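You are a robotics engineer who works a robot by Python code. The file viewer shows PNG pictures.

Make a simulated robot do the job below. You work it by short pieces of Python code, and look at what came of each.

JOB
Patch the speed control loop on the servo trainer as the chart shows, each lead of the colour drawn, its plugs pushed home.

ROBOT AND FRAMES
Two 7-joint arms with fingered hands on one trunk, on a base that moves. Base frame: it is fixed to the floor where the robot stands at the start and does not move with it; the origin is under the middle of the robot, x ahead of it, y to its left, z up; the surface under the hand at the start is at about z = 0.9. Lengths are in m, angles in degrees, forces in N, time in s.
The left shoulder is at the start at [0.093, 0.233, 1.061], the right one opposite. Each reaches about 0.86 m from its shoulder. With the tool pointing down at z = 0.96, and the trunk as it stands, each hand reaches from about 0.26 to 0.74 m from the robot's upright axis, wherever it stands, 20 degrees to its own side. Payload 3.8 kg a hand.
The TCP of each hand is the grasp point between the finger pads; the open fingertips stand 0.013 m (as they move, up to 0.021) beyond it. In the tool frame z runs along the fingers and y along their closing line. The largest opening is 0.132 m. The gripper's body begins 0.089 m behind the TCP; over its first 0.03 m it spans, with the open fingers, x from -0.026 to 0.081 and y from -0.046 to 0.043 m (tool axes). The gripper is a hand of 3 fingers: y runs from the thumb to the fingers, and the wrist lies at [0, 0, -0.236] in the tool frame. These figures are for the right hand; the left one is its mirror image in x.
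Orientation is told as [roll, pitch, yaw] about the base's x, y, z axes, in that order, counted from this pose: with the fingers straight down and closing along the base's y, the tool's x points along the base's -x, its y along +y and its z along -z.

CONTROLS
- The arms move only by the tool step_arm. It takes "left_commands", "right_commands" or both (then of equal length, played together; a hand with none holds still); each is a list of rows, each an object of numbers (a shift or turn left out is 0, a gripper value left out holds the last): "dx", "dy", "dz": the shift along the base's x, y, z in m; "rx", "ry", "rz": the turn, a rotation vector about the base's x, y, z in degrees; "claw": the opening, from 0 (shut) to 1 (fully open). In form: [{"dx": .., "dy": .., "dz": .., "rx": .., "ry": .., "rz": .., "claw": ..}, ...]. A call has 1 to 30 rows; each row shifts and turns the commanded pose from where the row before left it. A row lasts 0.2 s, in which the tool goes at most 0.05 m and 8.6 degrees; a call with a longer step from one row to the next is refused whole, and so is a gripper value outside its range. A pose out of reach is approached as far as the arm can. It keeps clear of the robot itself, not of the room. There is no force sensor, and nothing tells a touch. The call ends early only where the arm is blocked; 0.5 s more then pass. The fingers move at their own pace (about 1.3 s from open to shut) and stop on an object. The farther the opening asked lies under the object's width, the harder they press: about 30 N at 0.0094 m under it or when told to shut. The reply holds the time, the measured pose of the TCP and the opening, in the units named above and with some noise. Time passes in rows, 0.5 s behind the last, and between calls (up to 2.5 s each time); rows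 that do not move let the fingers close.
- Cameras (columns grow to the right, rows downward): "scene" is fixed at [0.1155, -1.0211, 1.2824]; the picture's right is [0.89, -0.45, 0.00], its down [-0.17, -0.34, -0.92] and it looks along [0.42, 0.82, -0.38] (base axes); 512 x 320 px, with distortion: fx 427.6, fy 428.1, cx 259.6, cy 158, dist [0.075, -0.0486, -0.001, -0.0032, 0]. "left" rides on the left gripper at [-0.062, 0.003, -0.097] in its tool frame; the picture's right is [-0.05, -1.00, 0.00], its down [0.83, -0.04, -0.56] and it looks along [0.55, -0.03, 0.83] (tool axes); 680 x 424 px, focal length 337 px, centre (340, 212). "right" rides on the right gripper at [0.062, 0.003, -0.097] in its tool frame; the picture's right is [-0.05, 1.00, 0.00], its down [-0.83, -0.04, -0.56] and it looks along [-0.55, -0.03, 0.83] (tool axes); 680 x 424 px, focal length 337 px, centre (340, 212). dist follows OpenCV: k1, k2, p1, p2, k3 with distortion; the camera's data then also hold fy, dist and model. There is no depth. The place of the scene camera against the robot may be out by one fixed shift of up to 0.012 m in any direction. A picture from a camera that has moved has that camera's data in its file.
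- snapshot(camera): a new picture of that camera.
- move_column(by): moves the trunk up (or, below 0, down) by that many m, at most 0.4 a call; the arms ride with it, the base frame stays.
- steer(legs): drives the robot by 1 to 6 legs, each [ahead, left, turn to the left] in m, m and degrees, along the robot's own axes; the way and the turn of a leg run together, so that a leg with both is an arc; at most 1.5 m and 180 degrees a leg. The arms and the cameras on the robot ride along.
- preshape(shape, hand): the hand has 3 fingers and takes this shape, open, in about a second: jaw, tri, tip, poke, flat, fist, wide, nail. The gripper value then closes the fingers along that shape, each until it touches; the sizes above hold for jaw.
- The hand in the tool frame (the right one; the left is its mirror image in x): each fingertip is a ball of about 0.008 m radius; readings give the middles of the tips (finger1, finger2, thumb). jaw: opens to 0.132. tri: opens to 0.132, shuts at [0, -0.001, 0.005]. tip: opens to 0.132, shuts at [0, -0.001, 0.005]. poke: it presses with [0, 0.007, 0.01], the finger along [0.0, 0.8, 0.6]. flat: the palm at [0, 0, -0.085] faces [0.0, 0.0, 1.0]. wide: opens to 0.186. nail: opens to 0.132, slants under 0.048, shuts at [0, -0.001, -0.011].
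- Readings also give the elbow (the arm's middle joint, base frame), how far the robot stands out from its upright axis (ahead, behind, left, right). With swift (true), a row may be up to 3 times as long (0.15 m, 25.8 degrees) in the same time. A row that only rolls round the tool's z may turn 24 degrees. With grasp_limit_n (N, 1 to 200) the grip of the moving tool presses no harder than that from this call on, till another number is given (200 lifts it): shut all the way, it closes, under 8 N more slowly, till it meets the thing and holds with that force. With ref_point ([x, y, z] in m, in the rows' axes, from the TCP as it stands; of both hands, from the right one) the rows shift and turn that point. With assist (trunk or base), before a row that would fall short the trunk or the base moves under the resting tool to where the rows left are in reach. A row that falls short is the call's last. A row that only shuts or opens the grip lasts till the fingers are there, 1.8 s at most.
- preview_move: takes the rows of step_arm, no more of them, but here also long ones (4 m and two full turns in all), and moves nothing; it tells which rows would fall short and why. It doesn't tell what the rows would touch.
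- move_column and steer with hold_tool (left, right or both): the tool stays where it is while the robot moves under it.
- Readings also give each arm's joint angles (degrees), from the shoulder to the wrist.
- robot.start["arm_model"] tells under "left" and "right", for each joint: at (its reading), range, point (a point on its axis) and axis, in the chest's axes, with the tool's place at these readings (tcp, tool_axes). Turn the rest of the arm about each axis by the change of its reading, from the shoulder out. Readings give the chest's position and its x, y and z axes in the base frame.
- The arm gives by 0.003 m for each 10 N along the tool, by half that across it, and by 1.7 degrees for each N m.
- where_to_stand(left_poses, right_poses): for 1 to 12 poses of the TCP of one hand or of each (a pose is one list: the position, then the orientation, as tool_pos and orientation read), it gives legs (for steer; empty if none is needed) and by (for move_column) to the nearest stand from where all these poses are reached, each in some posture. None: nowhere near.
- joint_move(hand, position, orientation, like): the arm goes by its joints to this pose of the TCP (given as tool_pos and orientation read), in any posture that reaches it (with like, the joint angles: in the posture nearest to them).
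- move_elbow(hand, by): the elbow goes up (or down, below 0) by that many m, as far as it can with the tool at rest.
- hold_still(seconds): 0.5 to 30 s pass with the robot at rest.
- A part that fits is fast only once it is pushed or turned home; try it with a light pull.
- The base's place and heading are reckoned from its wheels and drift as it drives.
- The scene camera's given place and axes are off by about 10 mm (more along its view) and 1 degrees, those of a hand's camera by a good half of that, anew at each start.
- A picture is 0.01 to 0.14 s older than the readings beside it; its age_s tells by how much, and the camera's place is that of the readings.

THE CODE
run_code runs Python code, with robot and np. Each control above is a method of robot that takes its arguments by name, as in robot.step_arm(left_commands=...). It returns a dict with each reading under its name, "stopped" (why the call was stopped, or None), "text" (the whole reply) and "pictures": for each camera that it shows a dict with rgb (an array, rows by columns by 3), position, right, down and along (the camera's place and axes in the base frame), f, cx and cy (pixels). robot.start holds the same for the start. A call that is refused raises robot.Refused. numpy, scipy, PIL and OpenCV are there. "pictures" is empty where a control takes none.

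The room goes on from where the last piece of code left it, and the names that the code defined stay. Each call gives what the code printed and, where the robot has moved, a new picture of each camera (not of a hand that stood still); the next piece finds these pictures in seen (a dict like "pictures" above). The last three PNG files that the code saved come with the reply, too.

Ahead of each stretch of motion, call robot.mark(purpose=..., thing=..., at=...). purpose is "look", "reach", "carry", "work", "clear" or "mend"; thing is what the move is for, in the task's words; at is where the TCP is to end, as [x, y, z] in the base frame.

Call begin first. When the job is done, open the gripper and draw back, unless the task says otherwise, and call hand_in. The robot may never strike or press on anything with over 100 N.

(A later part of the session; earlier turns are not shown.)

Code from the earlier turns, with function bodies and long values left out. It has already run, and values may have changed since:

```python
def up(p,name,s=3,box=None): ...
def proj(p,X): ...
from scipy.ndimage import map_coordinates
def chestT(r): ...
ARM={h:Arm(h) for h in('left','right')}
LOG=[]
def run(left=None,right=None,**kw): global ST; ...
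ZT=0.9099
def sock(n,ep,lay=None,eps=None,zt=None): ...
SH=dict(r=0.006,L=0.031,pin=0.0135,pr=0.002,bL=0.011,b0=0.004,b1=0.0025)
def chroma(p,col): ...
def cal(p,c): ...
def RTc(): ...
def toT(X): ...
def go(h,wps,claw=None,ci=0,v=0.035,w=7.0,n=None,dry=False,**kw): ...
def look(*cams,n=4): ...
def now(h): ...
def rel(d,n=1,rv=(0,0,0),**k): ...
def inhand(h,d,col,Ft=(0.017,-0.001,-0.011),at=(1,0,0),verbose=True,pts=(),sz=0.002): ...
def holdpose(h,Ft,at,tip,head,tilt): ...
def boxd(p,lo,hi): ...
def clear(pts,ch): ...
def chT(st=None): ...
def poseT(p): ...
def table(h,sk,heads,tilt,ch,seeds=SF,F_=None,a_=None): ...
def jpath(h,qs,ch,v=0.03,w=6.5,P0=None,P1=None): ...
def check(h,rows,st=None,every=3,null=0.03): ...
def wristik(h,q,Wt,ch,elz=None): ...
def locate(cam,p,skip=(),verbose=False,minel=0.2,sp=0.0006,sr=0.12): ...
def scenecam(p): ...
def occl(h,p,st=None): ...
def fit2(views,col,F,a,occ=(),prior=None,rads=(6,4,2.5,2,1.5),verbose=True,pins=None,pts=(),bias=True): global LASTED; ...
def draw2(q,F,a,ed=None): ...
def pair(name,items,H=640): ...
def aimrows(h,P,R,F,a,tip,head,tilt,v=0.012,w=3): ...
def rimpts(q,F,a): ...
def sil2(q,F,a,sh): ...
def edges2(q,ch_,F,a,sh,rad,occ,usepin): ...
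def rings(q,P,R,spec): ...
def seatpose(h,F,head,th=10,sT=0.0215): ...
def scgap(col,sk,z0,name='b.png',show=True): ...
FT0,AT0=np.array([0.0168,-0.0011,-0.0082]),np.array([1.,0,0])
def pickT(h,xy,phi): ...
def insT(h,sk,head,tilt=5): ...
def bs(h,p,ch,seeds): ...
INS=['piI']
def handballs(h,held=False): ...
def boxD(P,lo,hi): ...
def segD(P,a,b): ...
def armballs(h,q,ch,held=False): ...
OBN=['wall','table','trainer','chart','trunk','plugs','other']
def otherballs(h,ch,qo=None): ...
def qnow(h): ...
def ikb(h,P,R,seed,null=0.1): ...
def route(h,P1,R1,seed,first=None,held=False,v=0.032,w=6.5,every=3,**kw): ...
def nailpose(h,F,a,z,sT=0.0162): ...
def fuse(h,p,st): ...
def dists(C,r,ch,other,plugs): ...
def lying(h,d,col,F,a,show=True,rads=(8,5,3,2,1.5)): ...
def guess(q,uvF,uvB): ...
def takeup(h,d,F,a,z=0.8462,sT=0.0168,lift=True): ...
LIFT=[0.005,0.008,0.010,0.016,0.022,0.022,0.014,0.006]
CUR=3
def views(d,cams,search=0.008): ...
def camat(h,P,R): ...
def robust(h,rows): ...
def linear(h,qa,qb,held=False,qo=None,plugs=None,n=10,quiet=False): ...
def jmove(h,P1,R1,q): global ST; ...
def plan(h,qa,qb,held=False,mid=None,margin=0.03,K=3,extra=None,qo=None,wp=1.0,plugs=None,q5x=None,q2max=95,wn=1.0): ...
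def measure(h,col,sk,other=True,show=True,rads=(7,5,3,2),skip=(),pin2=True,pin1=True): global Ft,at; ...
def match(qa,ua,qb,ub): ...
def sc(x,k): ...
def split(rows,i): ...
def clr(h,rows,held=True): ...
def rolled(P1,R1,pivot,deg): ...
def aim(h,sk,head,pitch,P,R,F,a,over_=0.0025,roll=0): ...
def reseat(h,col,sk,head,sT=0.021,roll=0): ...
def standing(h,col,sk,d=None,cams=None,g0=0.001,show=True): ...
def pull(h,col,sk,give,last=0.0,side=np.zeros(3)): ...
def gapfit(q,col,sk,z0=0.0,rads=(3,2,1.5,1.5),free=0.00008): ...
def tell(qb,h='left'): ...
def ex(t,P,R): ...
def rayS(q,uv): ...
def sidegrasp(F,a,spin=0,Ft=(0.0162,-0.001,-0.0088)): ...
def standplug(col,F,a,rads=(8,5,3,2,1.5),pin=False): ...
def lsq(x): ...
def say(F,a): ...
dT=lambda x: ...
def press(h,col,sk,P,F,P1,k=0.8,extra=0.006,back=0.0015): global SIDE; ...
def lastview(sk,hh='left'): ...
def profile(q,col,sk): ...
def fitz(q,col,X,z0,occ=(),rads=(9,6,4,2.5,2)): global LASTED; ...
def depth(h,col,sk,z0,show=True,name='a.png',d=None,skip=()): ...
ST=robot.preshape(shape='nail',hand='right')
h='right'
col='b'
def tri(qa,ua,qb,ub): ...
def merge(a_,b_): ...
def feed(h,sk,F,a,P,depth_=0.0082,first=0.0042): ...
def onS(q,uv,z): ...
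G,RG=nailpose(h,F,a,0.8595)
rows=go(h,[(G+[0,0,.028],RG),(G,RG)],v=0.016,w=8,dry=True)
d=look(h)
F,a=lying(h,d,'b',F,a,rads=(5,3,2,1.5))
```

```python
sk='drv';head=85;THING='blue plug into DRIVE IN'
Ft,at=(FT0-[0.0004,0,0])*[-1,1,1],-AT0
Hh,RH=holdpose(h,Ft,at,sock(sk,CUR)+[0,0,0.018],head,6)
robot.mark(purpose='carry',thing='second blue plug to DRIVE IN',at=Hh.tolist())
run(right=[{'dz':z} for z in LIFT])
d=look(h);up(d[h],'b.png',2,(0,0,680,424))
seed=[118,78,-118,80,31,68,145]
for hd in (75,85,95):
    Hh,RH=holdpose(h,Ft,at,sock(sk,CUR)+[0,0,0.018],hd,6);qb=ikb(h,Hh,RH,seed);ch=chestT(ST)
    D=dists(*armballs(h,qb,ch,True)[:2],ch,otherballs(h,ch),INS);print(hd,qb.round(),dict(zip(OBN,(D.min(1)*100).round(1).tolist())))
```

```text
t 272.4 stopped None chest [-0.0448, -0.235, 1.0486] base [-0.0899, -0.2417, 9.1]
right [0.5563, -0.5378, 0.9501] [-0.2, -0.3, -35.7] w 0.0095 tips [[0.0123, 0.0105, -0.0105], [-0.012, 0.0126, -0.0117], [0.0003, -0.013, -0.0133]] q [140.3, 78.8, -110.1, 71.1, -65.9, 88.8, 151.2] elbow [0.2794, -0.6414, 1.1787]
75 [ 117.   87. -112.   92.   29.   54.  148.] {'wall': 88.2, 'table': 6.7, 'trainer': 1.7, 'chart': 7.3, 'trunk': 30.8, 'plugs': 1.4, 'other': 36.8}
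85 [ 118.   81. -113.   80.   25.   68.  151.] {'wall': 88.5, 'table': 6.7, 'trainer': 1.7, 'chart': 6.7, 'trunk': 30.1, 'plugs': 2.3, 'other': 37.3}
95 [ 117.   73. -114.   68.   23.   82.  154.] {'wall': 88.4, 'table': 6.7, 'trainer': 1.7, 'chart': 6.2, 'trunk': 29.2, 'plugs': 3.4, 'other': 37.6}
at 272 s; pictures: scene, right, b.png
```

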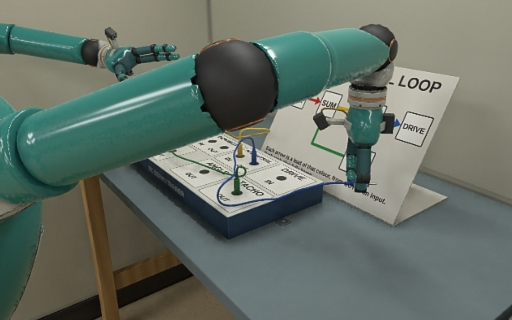

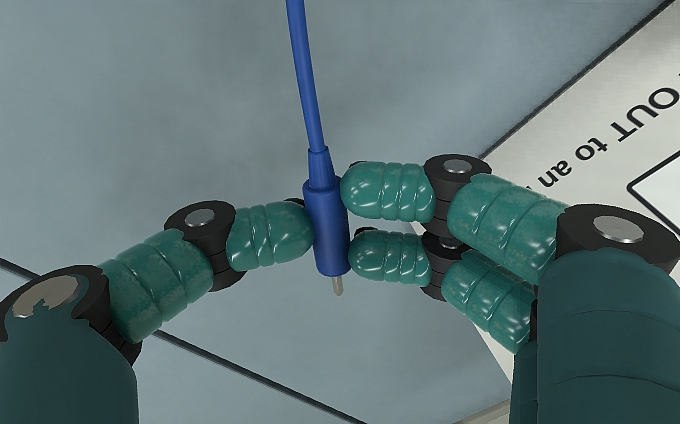

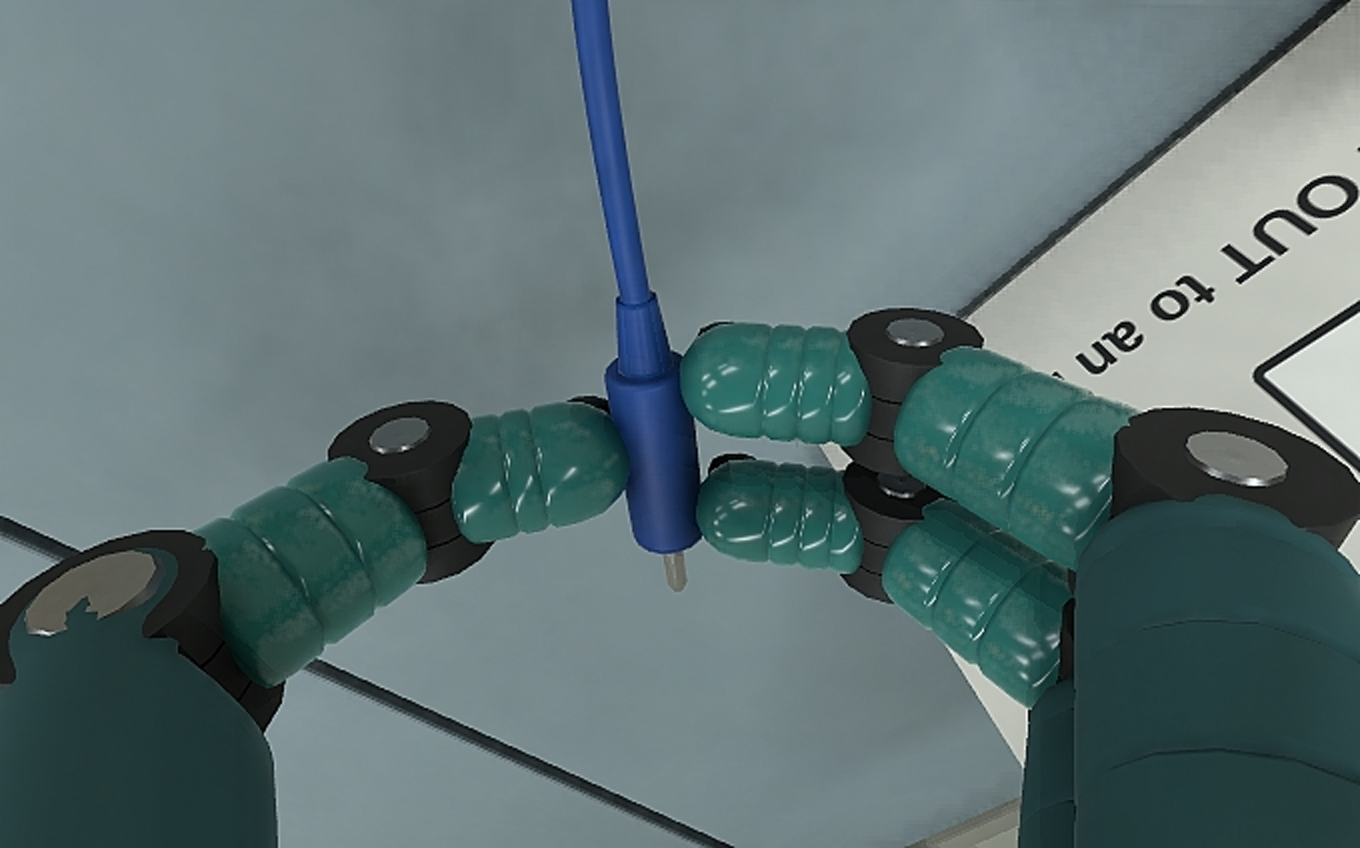

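```python
head=88
Hh,RH=holdpose(h,Ft,at,sock(sk,CUR)+[0,0,0.018],head,6)
rows=route(h,Hh,RH,seed,held=True,v=0.024,w=7,every=30,extra=lambda t,p,R:[max(0,0.97-p[2])/0.01*(0.15<t<0.8)])
robust(h,rows);clr(h,rows)
```

```text
clearance cm {'wall': 90.4, 'table': 9.0, 'trainer': 4.0, 'chart': 7.8, 'trunk': 29.7, 'plugs': 4.6, 'other': 38.9} end [107  80 -97  77  16  70 158] cost 2
1 [ 140   79 -109   71  -64   89  151] tcp [ 0.46 -0.61  0.95] el [ 0.16 -0.67  1.18] wr [ 0.46 -0.62  1.19] e0.000 m20 [0.98, 0.24, 0.3]
17 [108  80 -98  77  16  70 158] tcp [ 0.45 -0.41  0.95] el [ 0.17 -0.7   1.08] wr [ 0.44 -0.65  0.97] e0.000 m14 [0.99, 0.11, 0.31]
17 rows; every row is in reach
   variant ends [107  80 -97  77  16  70 158] elbow [ 0.17 -0.7   1.08]
   variant ends [ 109   80 -100   77   17   70  157] elbow [ 0.17 -0.7   1.09]
   variant ends [ 111   80 -104   77   19   71  156] elbow [ 0.17 -0.7   1.09]
   variant ends [103  80 -90  77  12  69 161] elbow [ 0.16 -0.7   1.07]
[ 140   79 -109   71  -64   89  151] [ 0.46 -0.61  0.95] el [ 0.16 -0.67  1.18] {'wall': 97.8, 'table': 10.3, 'trainer': 11.0, 'chart': 8.3, 'trunk': 29.4, 'plugs': 15.1, 'other': 46.8}
[ 140   81 -108   71  -61   88  151] [ 0.46 -0.6   0.96] el [ 0.16 -0.68  1.18] {'wall': 98.1, 'table': 10.7, 'trainer': 11.0, 'chart': 8.7, 'trunk': 29.6, 'plugs': 15.3, 'other': 47.1}
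[ 139   82 -106   71  -56   87  151] [ 0.46 -0.58  0.97] el [ 0.15 -0.68  1.18] {'wall': 98.4, 'table': 11.4, 'trainer': 10.7, 'chart': 9.2, 'trunk': 29.8, 'plugs': 15.7, 'other': 47.2}
[ 138   83 -105   71  -50   86  151] [ 0.45 -0.57  0.97] el [ 0.15 -0.69  1.17] {'wall': 98.6, 'table': 11.8, 'trainer': 10.5, 'chart': 9.7, 'trunk': 29.9, 'plugs': 15.7, 'other': 46.9}
[ 136   84 -103   70  -45   84  151] [ 0.45 -0.56  0.98] el [ 0.15 -0.69  1.17] {'wall': 98.9, 'table': 12.0, 'trainer': 10.2, 'chart': 9.9, 'trunk': 30.1, 'plugs': 14.8, 'other': 46.6}
[ 134   85 -102   71  -39   83  152] [ 0.45 -0.54  0.98] el [ 0.15 -0.7   1.16] {'wall': 98.8, 'table': 11.9, 'trainer': 9.8, 'chart': 9.9, 'trunk': 30.2, 'plugs': 13.9, 'other': 46.3}
[ 131   85 -101   71  -33   81  152] [ 0.45 -0.53  0.98] el [ 0.15 -0.7   1.15] {'wall': 98.0, 'table': 11.4, 'trainer': 8.7, 'chart': 9.8, 'trunk': 30.3, 'plugs': 13.0, 'other': 45.9}
[ 128   86 -101   71  -27   80  152] [ 0.45 -0.51  0.98] el [ 0.15 -0.7   1.15] {'wall': 97.1, 'table': 11.1, 'trainer': 7.7, 'chart': 9.7, 'trunk': 30.3, 'plugs': 11.8, 'other': 45.2}
[ 126   86 -100   71  -22   79  153] [ 0.45 -0.5   0.98] el [ 0.15 -0.7   1.14] {'wall': 96.0, 'table': 11.0, 'trainer': 7.1, 'chart': 9.6, 'trunk': 30.4, 'plugs': 10.6, 'other': 44.1}
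[124  86 -99  72 -16  78 153] [ 0.45 -0.49  0.98] el [ 0.15 -0.71  1.14] {'wall': 94.9, 'table': 11.1, 'trainer': 6.5, 'chart': 9.6, 'trunk': 30.4, 'plugs': 9.6, 'other': 43.0}
[121  85 -98  73 -10  76 154] [ 0.45 -0.47  0.98] el [ 0.15 -0.71  1.13] {'wall': 93.8, 'table': 11.0, 'trainer': 6.1, 'chart': 9.4, 'trunk': 30.4, 'plugs': 8.5, 'other': 42.0}
[118  85 -98  73  -4  75 155] [ 0.45 -0.46  0.98] el [ 0.15 -0.71  1.12] {'wall': 92.6, 'table': 10.6, 'trainer': 5.7, 'chart': 9.0, 'trunk': 30.4, 'plugs': 7.2, 'other': 41.1}
[116  84 -97  74   1  74 155] [ 0.45 -0.45  0.98] el [ 0.16 -0.71  1.11] {'wall': 91.5, 'table': 10.0, 'trainer': 5.1, 'chart': 8.5, 'trunk': 30.4, 'plugs': 5.8, 'other': 40.0}
[113  83 -97  75   6  73 156] [ 0.45 -0.43  0.97] el [ 0.16 -0.7   1.1 ] {'wall': 90.5, 'table': 9.1, 'trainer': 4.2, 'chart': 7.9, 'trunk': 30.3, 'plugs': 4.7, 'other': 38.9}
[110  81 -97  76  11  71 157] [ 0.45 -0.42  0.96] el [ 0.16 -0.7   1.09] {'wall': 89.6, 'table': 8.1, 'trainer': 3.1, 'chart': 7.3, 'trunk': 30.3, 'plugs': 3.6, 'other': 38.1}
[108  81 -97  77  14  70 158] [ 0.45 -0.41  0.95] el [ 0.17 -0.7   1.08] {'wall': 88.9, 'table': 7.2, 'trainer': 2.2, 'chart': 6.8, 'trunk': 30.2, 'plugs': 2.9, 'other': 37.6}
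[107  80 -97  77  16  70 158] [ 0.45 -0.41  0.95] el [ 0.17 -0.7   1.08] {'wall': 88.6, 'table': 6.8, 'trainer': 1.8, 'chart': 6.6, 'trunk': 30.2, 'plugs': 2.6, 'other': 37.4}
at 272 s; pictures: scene
```

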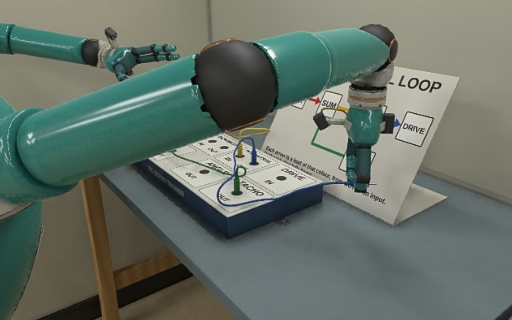

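```python
run(right=rows)
d,P,R,F,a=measure(h,col,sk)
up(d[h],'b.png',2,(0,0,680,424));up(d['left'],'c.png',2,(0,0,680,424))
```

```text
t 276.2 stopped None chest [-0.0452, -0.2346, 1.0512] base [-0.0899, -0.2417, 9.1]
right [0.5132, -0.3385, 0.947] [-0.7, 84.1, -83.6] w 0.0082 tips [[0.0123, 0.0105, -0.0105], [-0.0119, 0.012, -0.0108], [-0.0004, -0.0135, -0.0126]] q [106.0, 79.8, -96.3, 76.6, 15.9, 69.6, 157.8] elbow [0.2817, -0.6699, 1.0818]
   right ['drv', 'ang'] nudge [ 0.9 -0.9 -0.4] [ 0.14 -0.02 -0.01] rms px 0.07
F [ 0.5164 -0.3477  0.9322] a [ 0.084  -0.1375 -0.9869] n [40, 42] cost 31.0 sd [0.08 0.25 0.24 0.2  0.15] bias [-0.29 -0.1 ]
tip-hole mm [ 3.7  0.4 17.9] axis at panel [ 5.2 -2.1] gap 31.7 lean [ 4.8 -7.9] | in hand [-16.9   0.8  -7.8] [-0.997  0.067 -0.045]
at 277 s; pictures: scene, right, a.png, b.png, c.png
```

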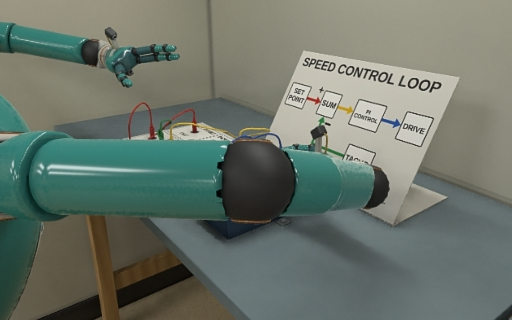

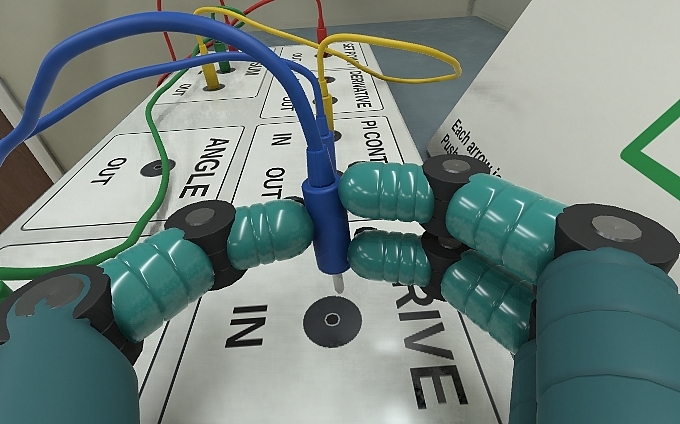

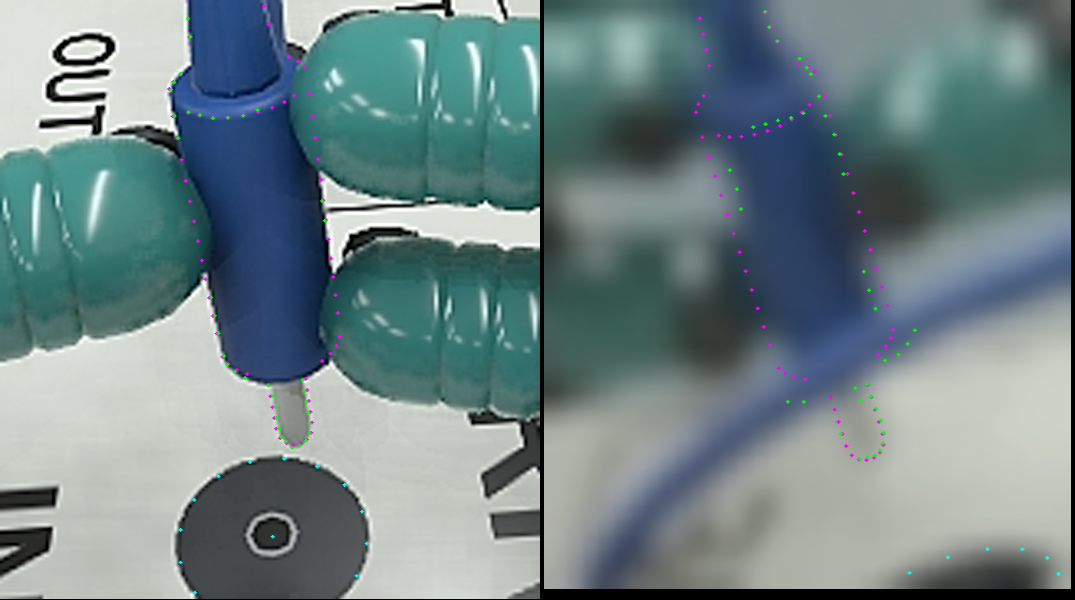

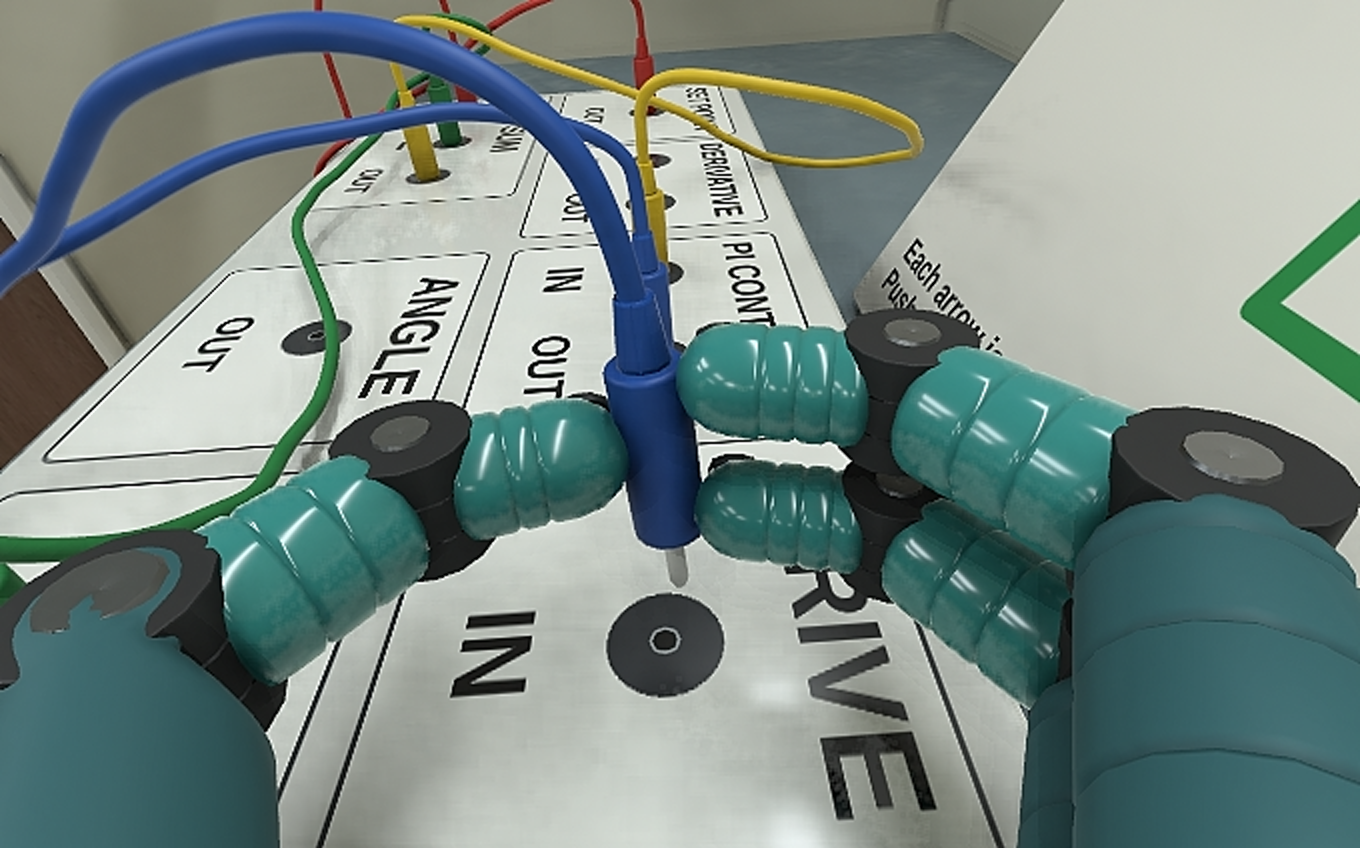

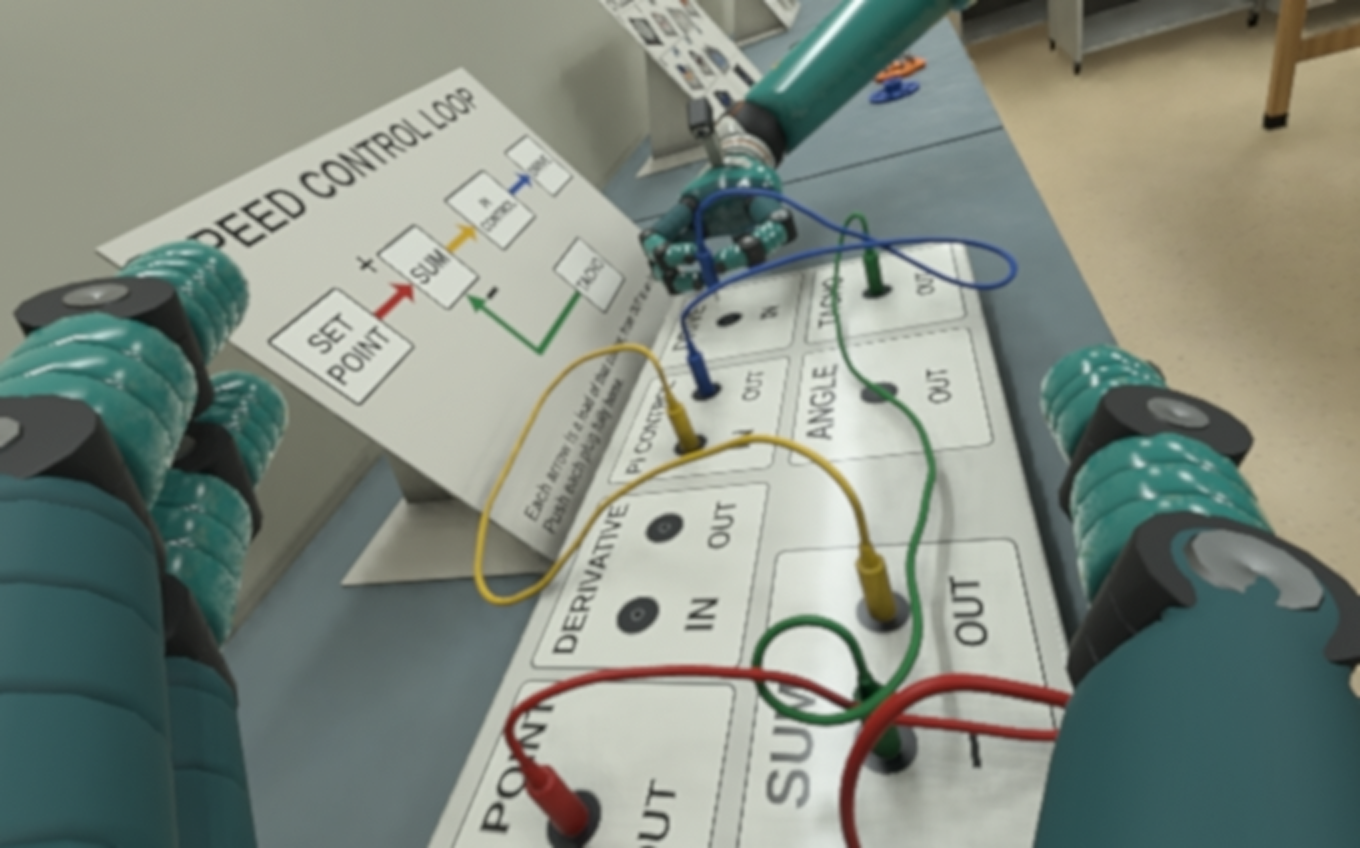

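```python
FtH,atH=Ft.copy(),at.copy()
run(right=aim(h,sk,head,4,P,R,F,a,roll=1.5))
d,P,R,F,a=measure(h,col,sk,pin2=False,rads=(5,3,2))
Fh,ah_=P+R@FtH,R@atH;X=sock(sk,CUR)
print('from high in-hand: tip-hole',((Fh+ah_*SH['pin']-X)*1000).round(1),'cross',((Fh+ah_*(Fh[2]-ZT)/-ah_[2]-X)*1000).round(1),np.degrees(ah_[:2]).round(1))
up(d[h],'b.png',6,(270,190,410,330))
```

```text
t 278.5 stopped None chest [-0.0453, -0.2346, 1.0512] base [-0.09, -0.2417, 9.1]
right [0.5106, -0.3396, 0.9332] [-26.2, 85.5, -108.9] w 0.0087 tips [[0.0123, 0.0105, -0.0105], [-0.0119, 0.012, -0.0108], [-0.0004, -0.0135, -0.0126]] q [103.3, 78.7, -96.1, 75.7, 17.7, 71.0, 156.7] elbow [0.2835, -0.6681, 1.0706]
   right ['drv', 'ang'] nudge [ 0.3 -1.  -0.2] [ 0.1  -0.04 -0.01] rms px 0.04
F [ 0.5132 -0.3505  0.9181] a [ 0.0566 -0.1345 -0.9893] n [32, 27] cost 16.2 sd [0.09 0.25 0.2  0.26 0.15] bias [-0.89 -0.64]
tip-hole mm [ 0.2 -2.3  3.7] axis at panel [ 0.4 -2.9] gap 17.6 lean [ 3.2 -7.7] | in hand [-16.2   1.1 -10. ] [-0.995  0.073 -0.07 ]
from high in-hand: tip-hole [-0.5  0.1  2.8] cross [-0.4 -0.3  0. ] [ 2.7 -6.4]
at 279 s; pictures: scene, right, a.png, b.png
```

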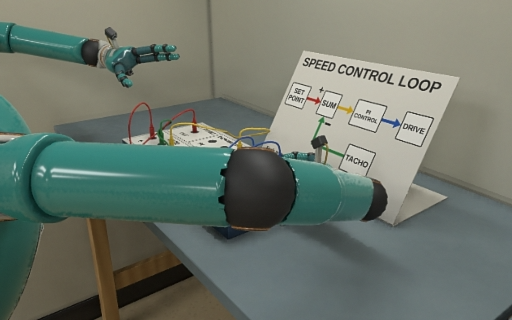

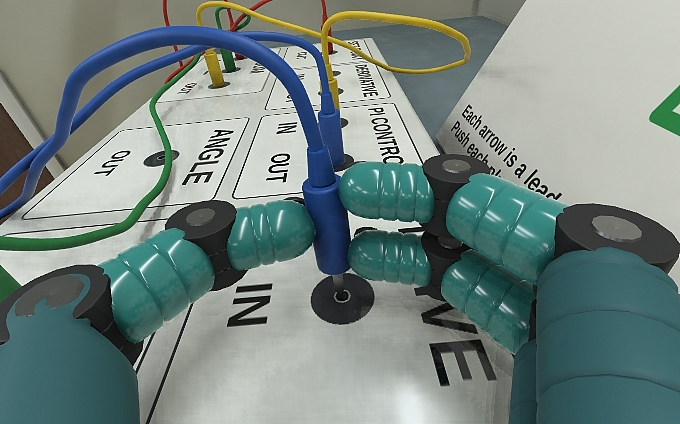

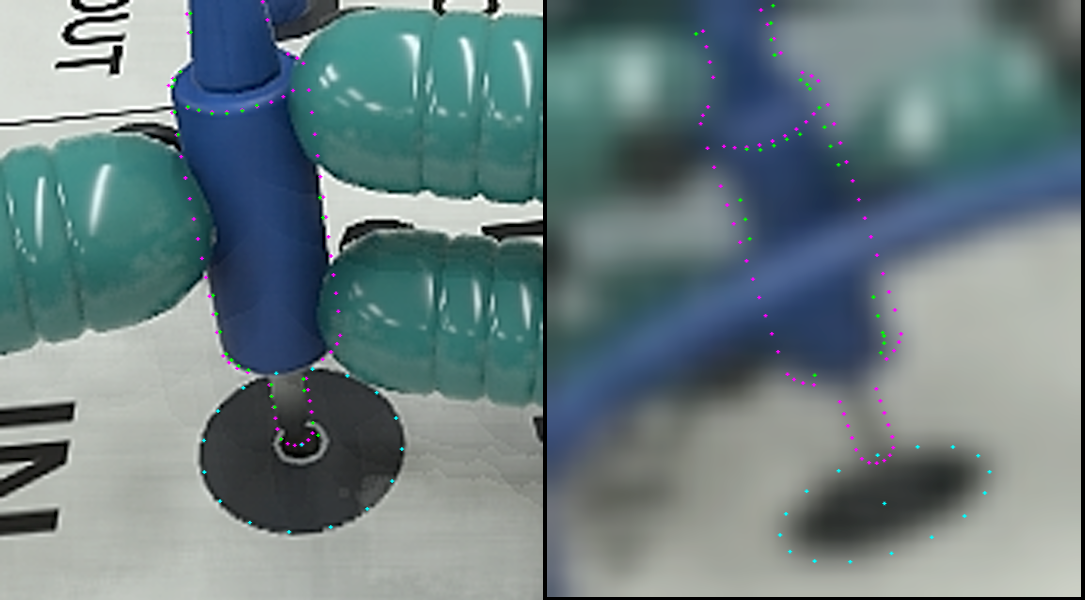

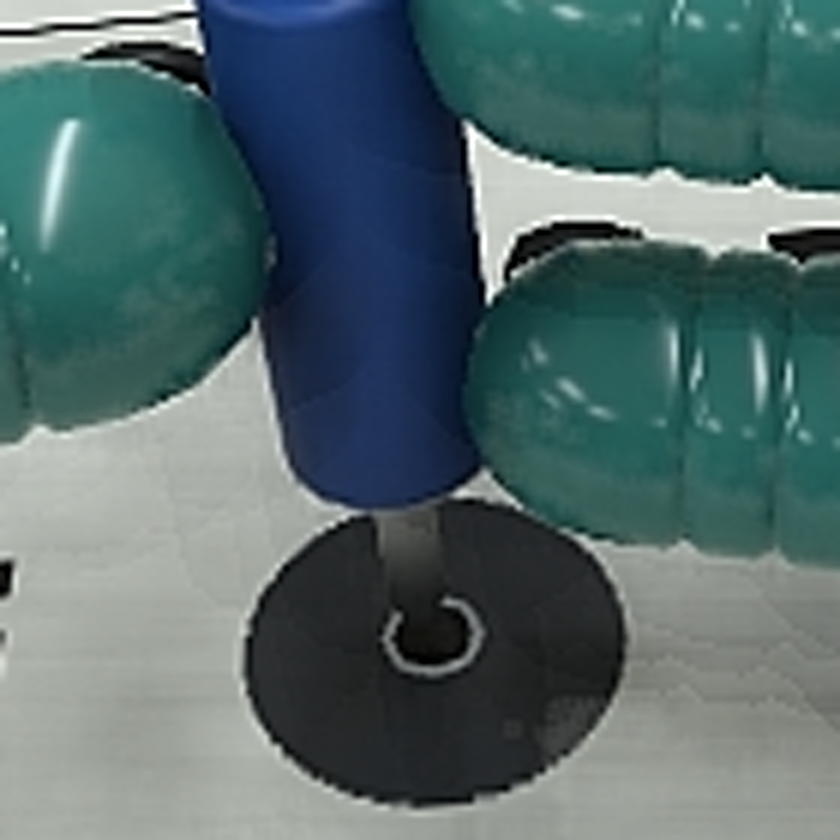

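```python
F=Fh+np.array([0.0,-0.0002,0.0]);a=ah_
feed(h,sk,F,a,P)
F,a=standing(h,col,sk,g0=0.008)
d=LOG[-1];up(d[h],'b.png',6,(270,190,410,330))
```

```text
lean 6.9 back 2.9 [0.4 0.5 0. ]
t 280.5 stopped None chest [-0.0455, -0.2345, 1.0512] base [-0.09, -0.2417, 9.1]
right [0.5126, -0.3437, 0.9232] [-32.4, 85.6, -115.0] w 0.0061 tips [[0.0114, 0.01, -0.0116], [-0.0115, 0.0112, -0.0111], [-0.0001, -0.0116, -0.0128]] q [102.0, 77.5, -95.9, 73.9, 18.1, 72.2, 156.1] elbow [0.2877, -0.6651, 1.0644]
F [ 0.5144 -0.3504  0.9089] a [ 0.0072 -0.0635 -0.998 ] n [21, 24] cost 12.8 sd [0.21 0.38 0.27 0.33 0.22] bias [-0.14 -0.32]
gap 8.4 lean [ 0.4 -3.6] foot off [ 0.6 -0.4]
at 281 s; pictures: scene, right, a.png, b.png
```

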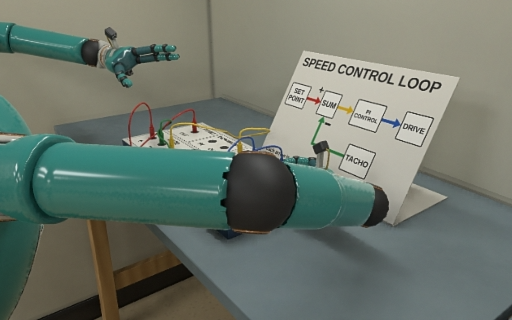

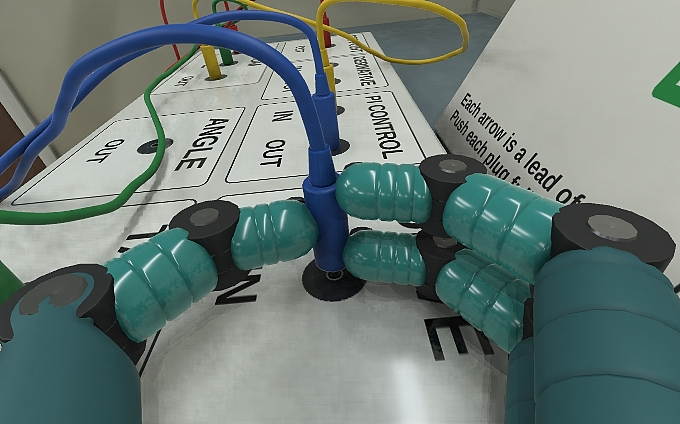

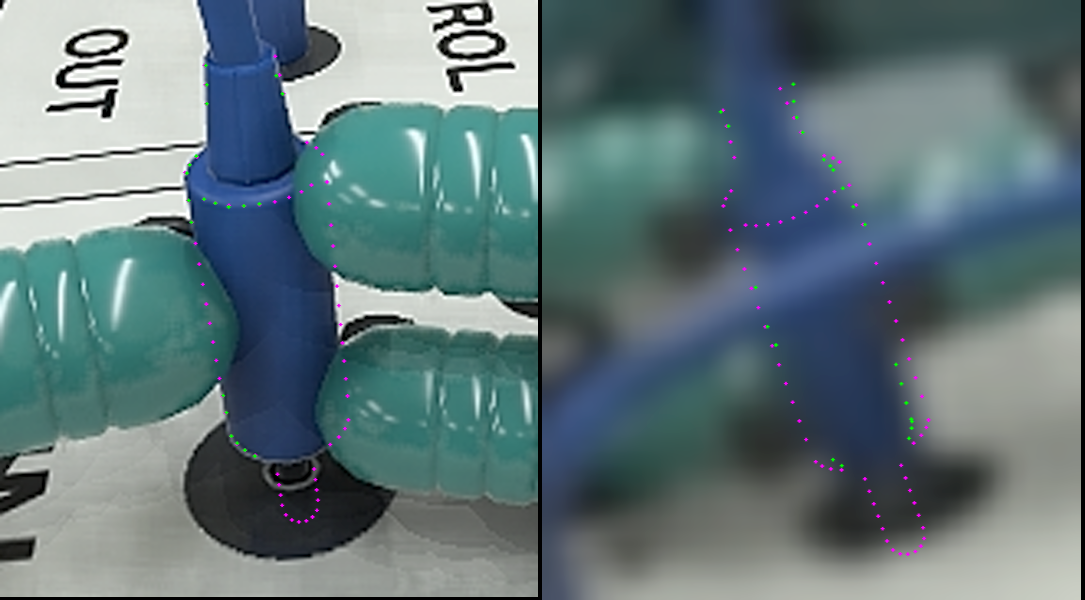

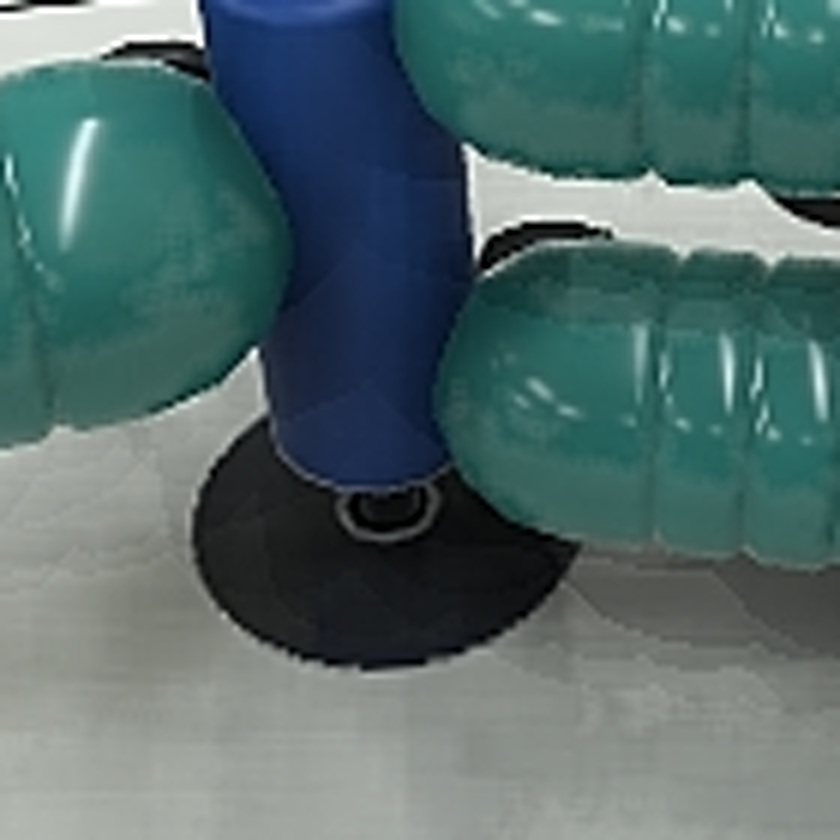

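```python
d,P,R,F,P1=reseat(h,col,sk,head,sT=0.0215,roll=2)
Fs,as_=standing(h,col,sk,g0=0.008,show=False)
up(d[h],'b.png',2,(0,0,680,424))
```

```text
t 281.7 stopped None chest [-0.0452, -0.2346, 1.0512] base [-0.0899, -0.2417, 9.1]
right [0.5132, -0.3431, 0.9217] [-32.2, 85.5, -114.7] w 0.0173 tips [[0.0121, 0.0173, -0.0106], [-0.0119, 0.0168, -0.0112], [-0.0003, -0.0179, -0.0121]] q [101.9, 77.5, -96.0, 73.8, 18.0, 72.2, 156.1] elbow [0.2877, -0.6651, 1.0644]
gap 9.7 mm [-0.99 -0.76] n 50 in hand [-13.1  -0.5  -7. ] sockets ['drv', 'ang']
t 283.1 stopped None chest [-0.0453, -0.2345, 1.0512] base [-0.0899, -0.2417, 9.1]
right [0.5123, -0.339, 0.9291] [12.6, 79.9, -70.3] w 0.0173 tips [[0.0121, 0.0173, -0.0106], [-0.0119, 0.0168, -0.0112], [0.0007, -0.0191, -0.0125]] q [106.1, 79.8, -96.8, 77.2, 12.2, 67.6, 156.6] elbow [0.2826, -0.6684, 1.0814]
gap 10.5 mm [-1.23 -0.91] n 51 in hand [-20.7  -2.1  -7.7] sockets ['drv', 'ang']
to go [-0.5 -0.2  0.5]
F [ 0.5135 -0.3502  0.9092] a [ 0.0468 -0.0716 -0.9963] n [51, 43] cost 19.4 sd [0.08 0.25 0.26 0.19 0.16] bias [-0.81 -0.84]
gap 8.7 lean [ 2.7 -4.1] foot off [-0.3 -0.2]
at 283 s; pictures: scene, right, a.png, b.png
```

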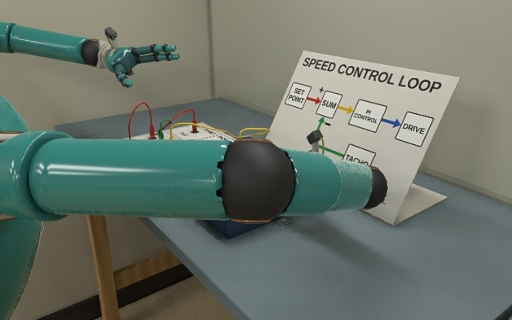

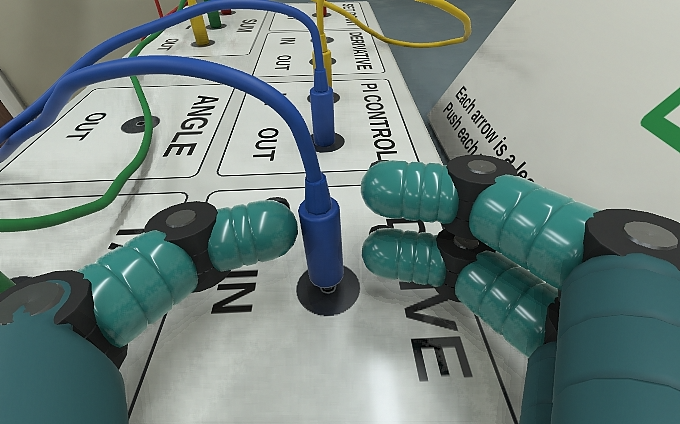

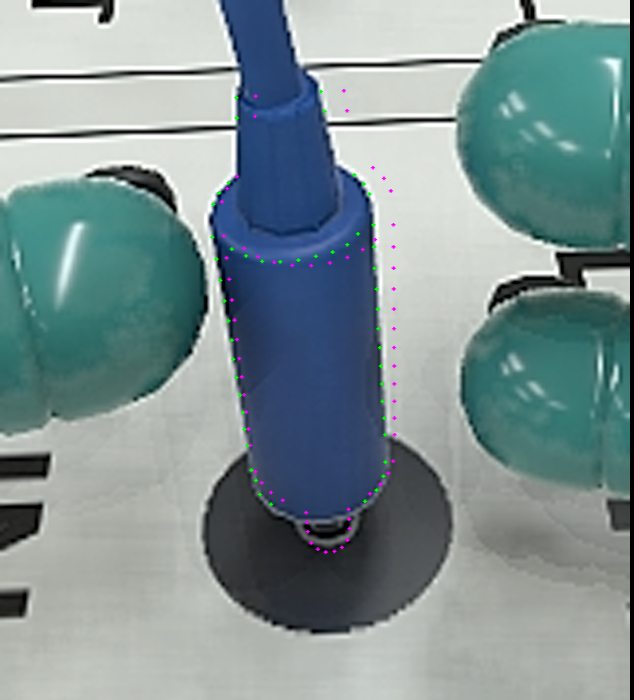

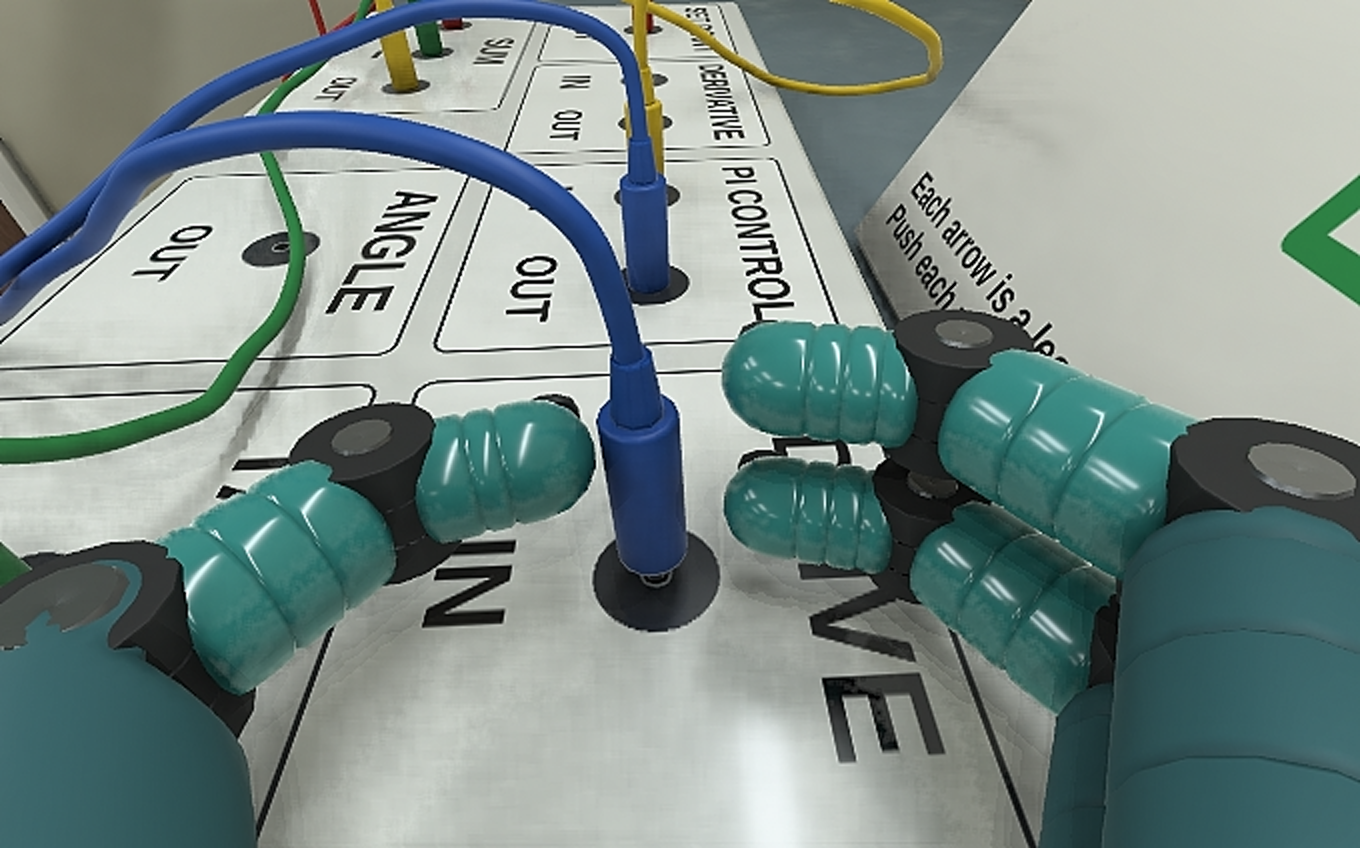

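```python
F2=F-[0,0,0.0013];P1b=P1-[0,0,0.0013]
d,P,R,F,give=press(h,col,sk,P,F2,P1b,extra=0.0065,back=0)
Fs,as_=standing(h,col,sk,g0=0.001,show=False)
up(d[h],'b.png',6,(270,190,410,330))
```

```text
t 284.6 stopped None chest [-0.0453, -0.2346, 1.0512] base [-0.09, -0.2417, 9.1]
right [0.5116, -0.3413, 0.9283] [12.3, 79.9, -70.5] w 0.0064 tips [[0.0128, 0.0092, -0.0119], [-0.012, 0.01, -0.0118], [0.0011, -0.0103, -0.0131]] q [105.9, 79.9, -96.8, 77.2, 12.2, 67.7, 156.4] elbow [0.2814, -0.6705, 1.0803]
t 286.6 stopped None chest [-0.047, -0.2361, 1.0506] base [-0.09, -0.2417, 9.1]
right [0.5123, -0.3406, 0.9209] [13.8, 79.8, -69.1] w 0.0055 tips [[0.0128, 0.0092, -0.0119], [-0.0123, 0.0105, -0.0112], [0.0011, -0.0103, -0.0131]] q [104.9, 79.3, -96.6, 76.6, 12.3, 67.6, 155.4] elbow [0.2851, -0.6731, 1.077]
gap 2.5 mm [-1.34  1.44] n 16 in hand [-19.9  -1.2  -6.5] sockets ['ang']
give 9.2 mm
F [ 0.5142 -0.3499  0.901 ] a [-0.0286 -0.0726 -0.997 ] n [17, 27] cost 12.2 sd [0.17 0.24 0.31 0.29 0.21] bias [-0.3  -0.19]
gap 0.5 lean [-1.6 -4.2] foot off [0.4 0.1]
at 287 s; pictures: scene, right, a.png, b.png
```

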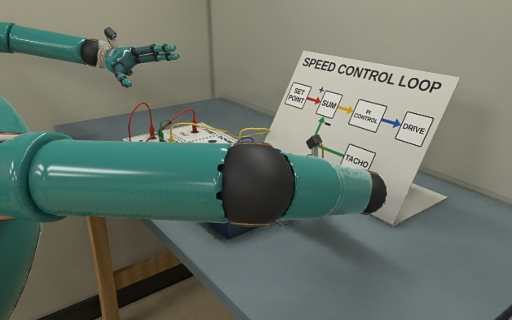

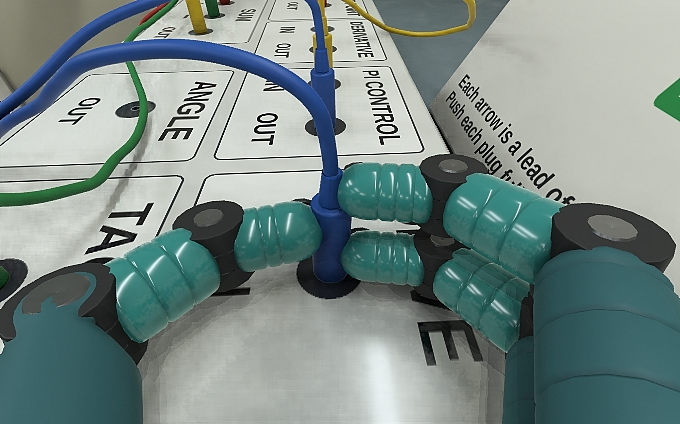

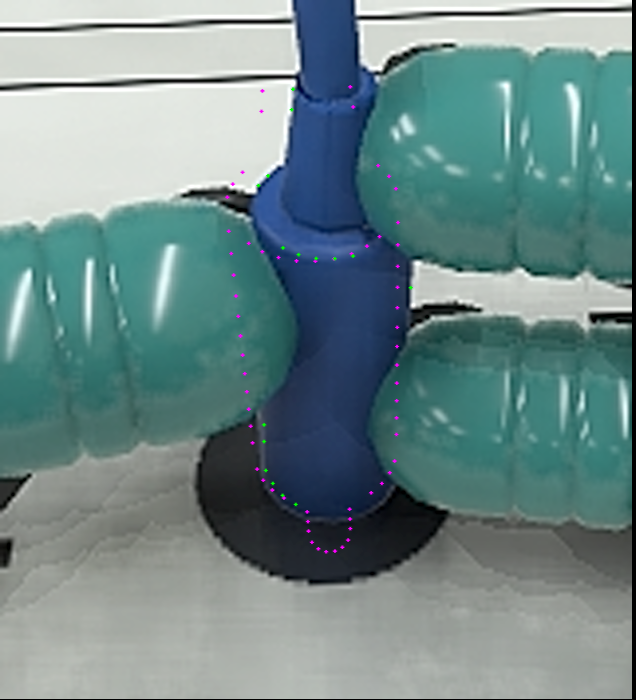

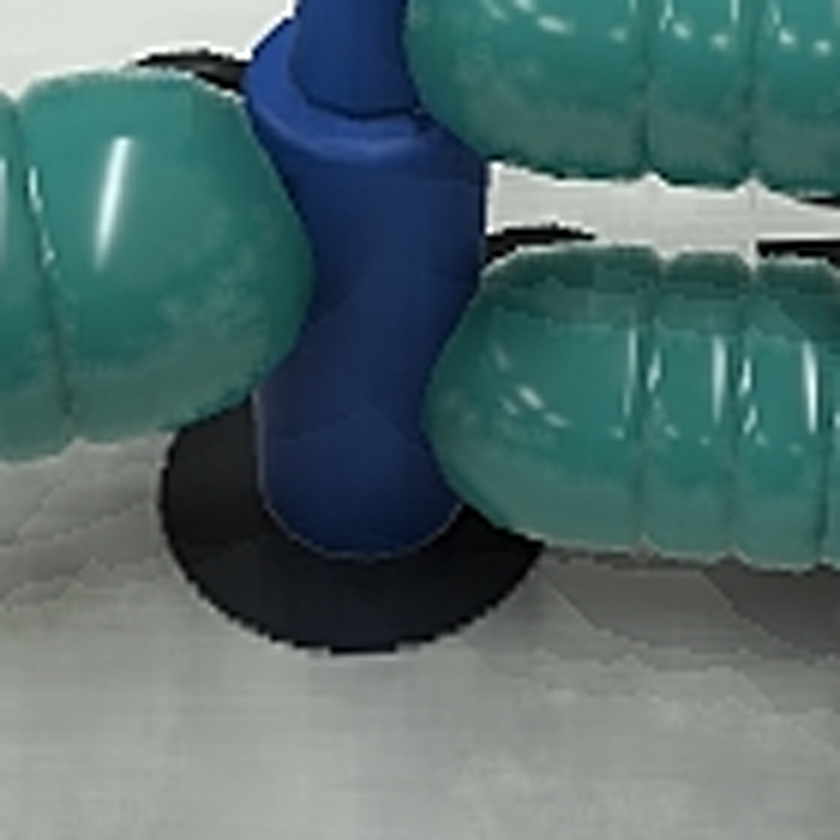

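```python
d=look(h,'left',n=8)
q,o=locate(h,d[h],skip=[k for k in INS],verbose=True);print(o, profile(q,col,sk))
```

```text
   right ['ang'] nudge [ 0.2 -1.  -0.1] [0.13 0.01 0.07] rms px 0.06
{'ang': array([135.3707, 108.4925])} (np.float64(0.899999999999991), np.float64(30.79999999999994))
at 287 s; pictures: none, as the robot has not moved
```

```python
def footring(q,col,sk):
    X=sock(sk,CUR);n=q['position']-X;el=np.arctan2(n[2],np.linalg.norm(n[:2]));n[2]=0;n/=np.linalg.norm(n);s=np.cross([0,0,1],n)
    g=q['rgb'].astype(float).mean(2);c=chroma(q,col);r=np.arange(0.0,0.016,0.00005);ro=[];rp=[]
    for t in np.radians([-20,-10,0,10,20]):
        U=proj(q,X+np.outer(r,n*np.cos(t)+s*np.sin(t)));gv=map_coordinates(g,U.T[::-1],order=1);cv=map_coordinates(c,U.T[::-1],order=1)
        lo,hi=gv[160:180].mean(),gv[270:300].mean();ro.append(r[170+np.argmax(gv[170:]>(lo+hi)/2)])
        lo,hi=cv[160:180].mean(),cv[10:40].mean();rp.append(r[40+np.argmax(cv[40:]<(lo+hi)/2)])
    ro,rp=np.mean(ro),np.mean(rp);print('el %.0f ring %.2f plug %.2f -> gap %.2f'%(np.degrees(el),ro*1000,rp*1000,((ro-rp)-(0.0109-0.00603))*np.tan(el)*1000))
footring(q,col,sk);footring(q,'b','piO')
print(gapfit(q,col,sk,0.001)[1:])
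```

```text
el 53 ring 11.59 plug 5.50 -> gap 1.62
el 29 ring 10.30 plug 2.51 -> gap 1.62
(np.float64(2.6623330489151664), 21)
at 287 s; pictures: none, as the robot has not moved
```

```python
e=np.r_[as_[:2],0];e/=np.linalg.norm(e)
run(right=rel(e*0.0022,2))
Fs,as_=standing(h,col,sk,g0=0.001,show=True)
d=LOG[-1];q,o=locate(h,d[h],skip=INS);footring(q,col,sk);print(profile(q,col,sk),gapfit(q,col,sk,0.001)[1:])
```

```text
t 287.3 stopped None chest [-0.0466, -0.2358, 1.0506] base [-0.0899, -0.2416, 9.1]
right [0.5121, -0.3409, 0.9208] [14.1, 79.7, -68.9] w 0.0054 tips [[0.0128, 0.0092, -0.0119], [-0.0123, 0.0105, -0.0112], [0.0011, -0.0103, -0.0131]] q [104.9, 79.4, -96.6, 76.8, 12.3, 67.6, 155.3] elbow [0.2804, -0.6703, 1.0756]
F [ 0.5141 -0.3498  0.9009] a [-0.0207 -0.063  -0.9978] n [16, 30] cost 11.2 sd [0.14 0.22 0.27 0.25 0.21] bias [-0.31 -0.24]
gap 0.4 lean [-1.2 -3.6] foot off [0.3 0.2]
el 53 ring 11.55 plug 5.60 -> gap 1.43
(np.float64(0.6999999999999923), np.float64(30.49999999999994)) (np.float64(0.7174438780405135), 23)
at 287 s; pictures: scene, a.png
```

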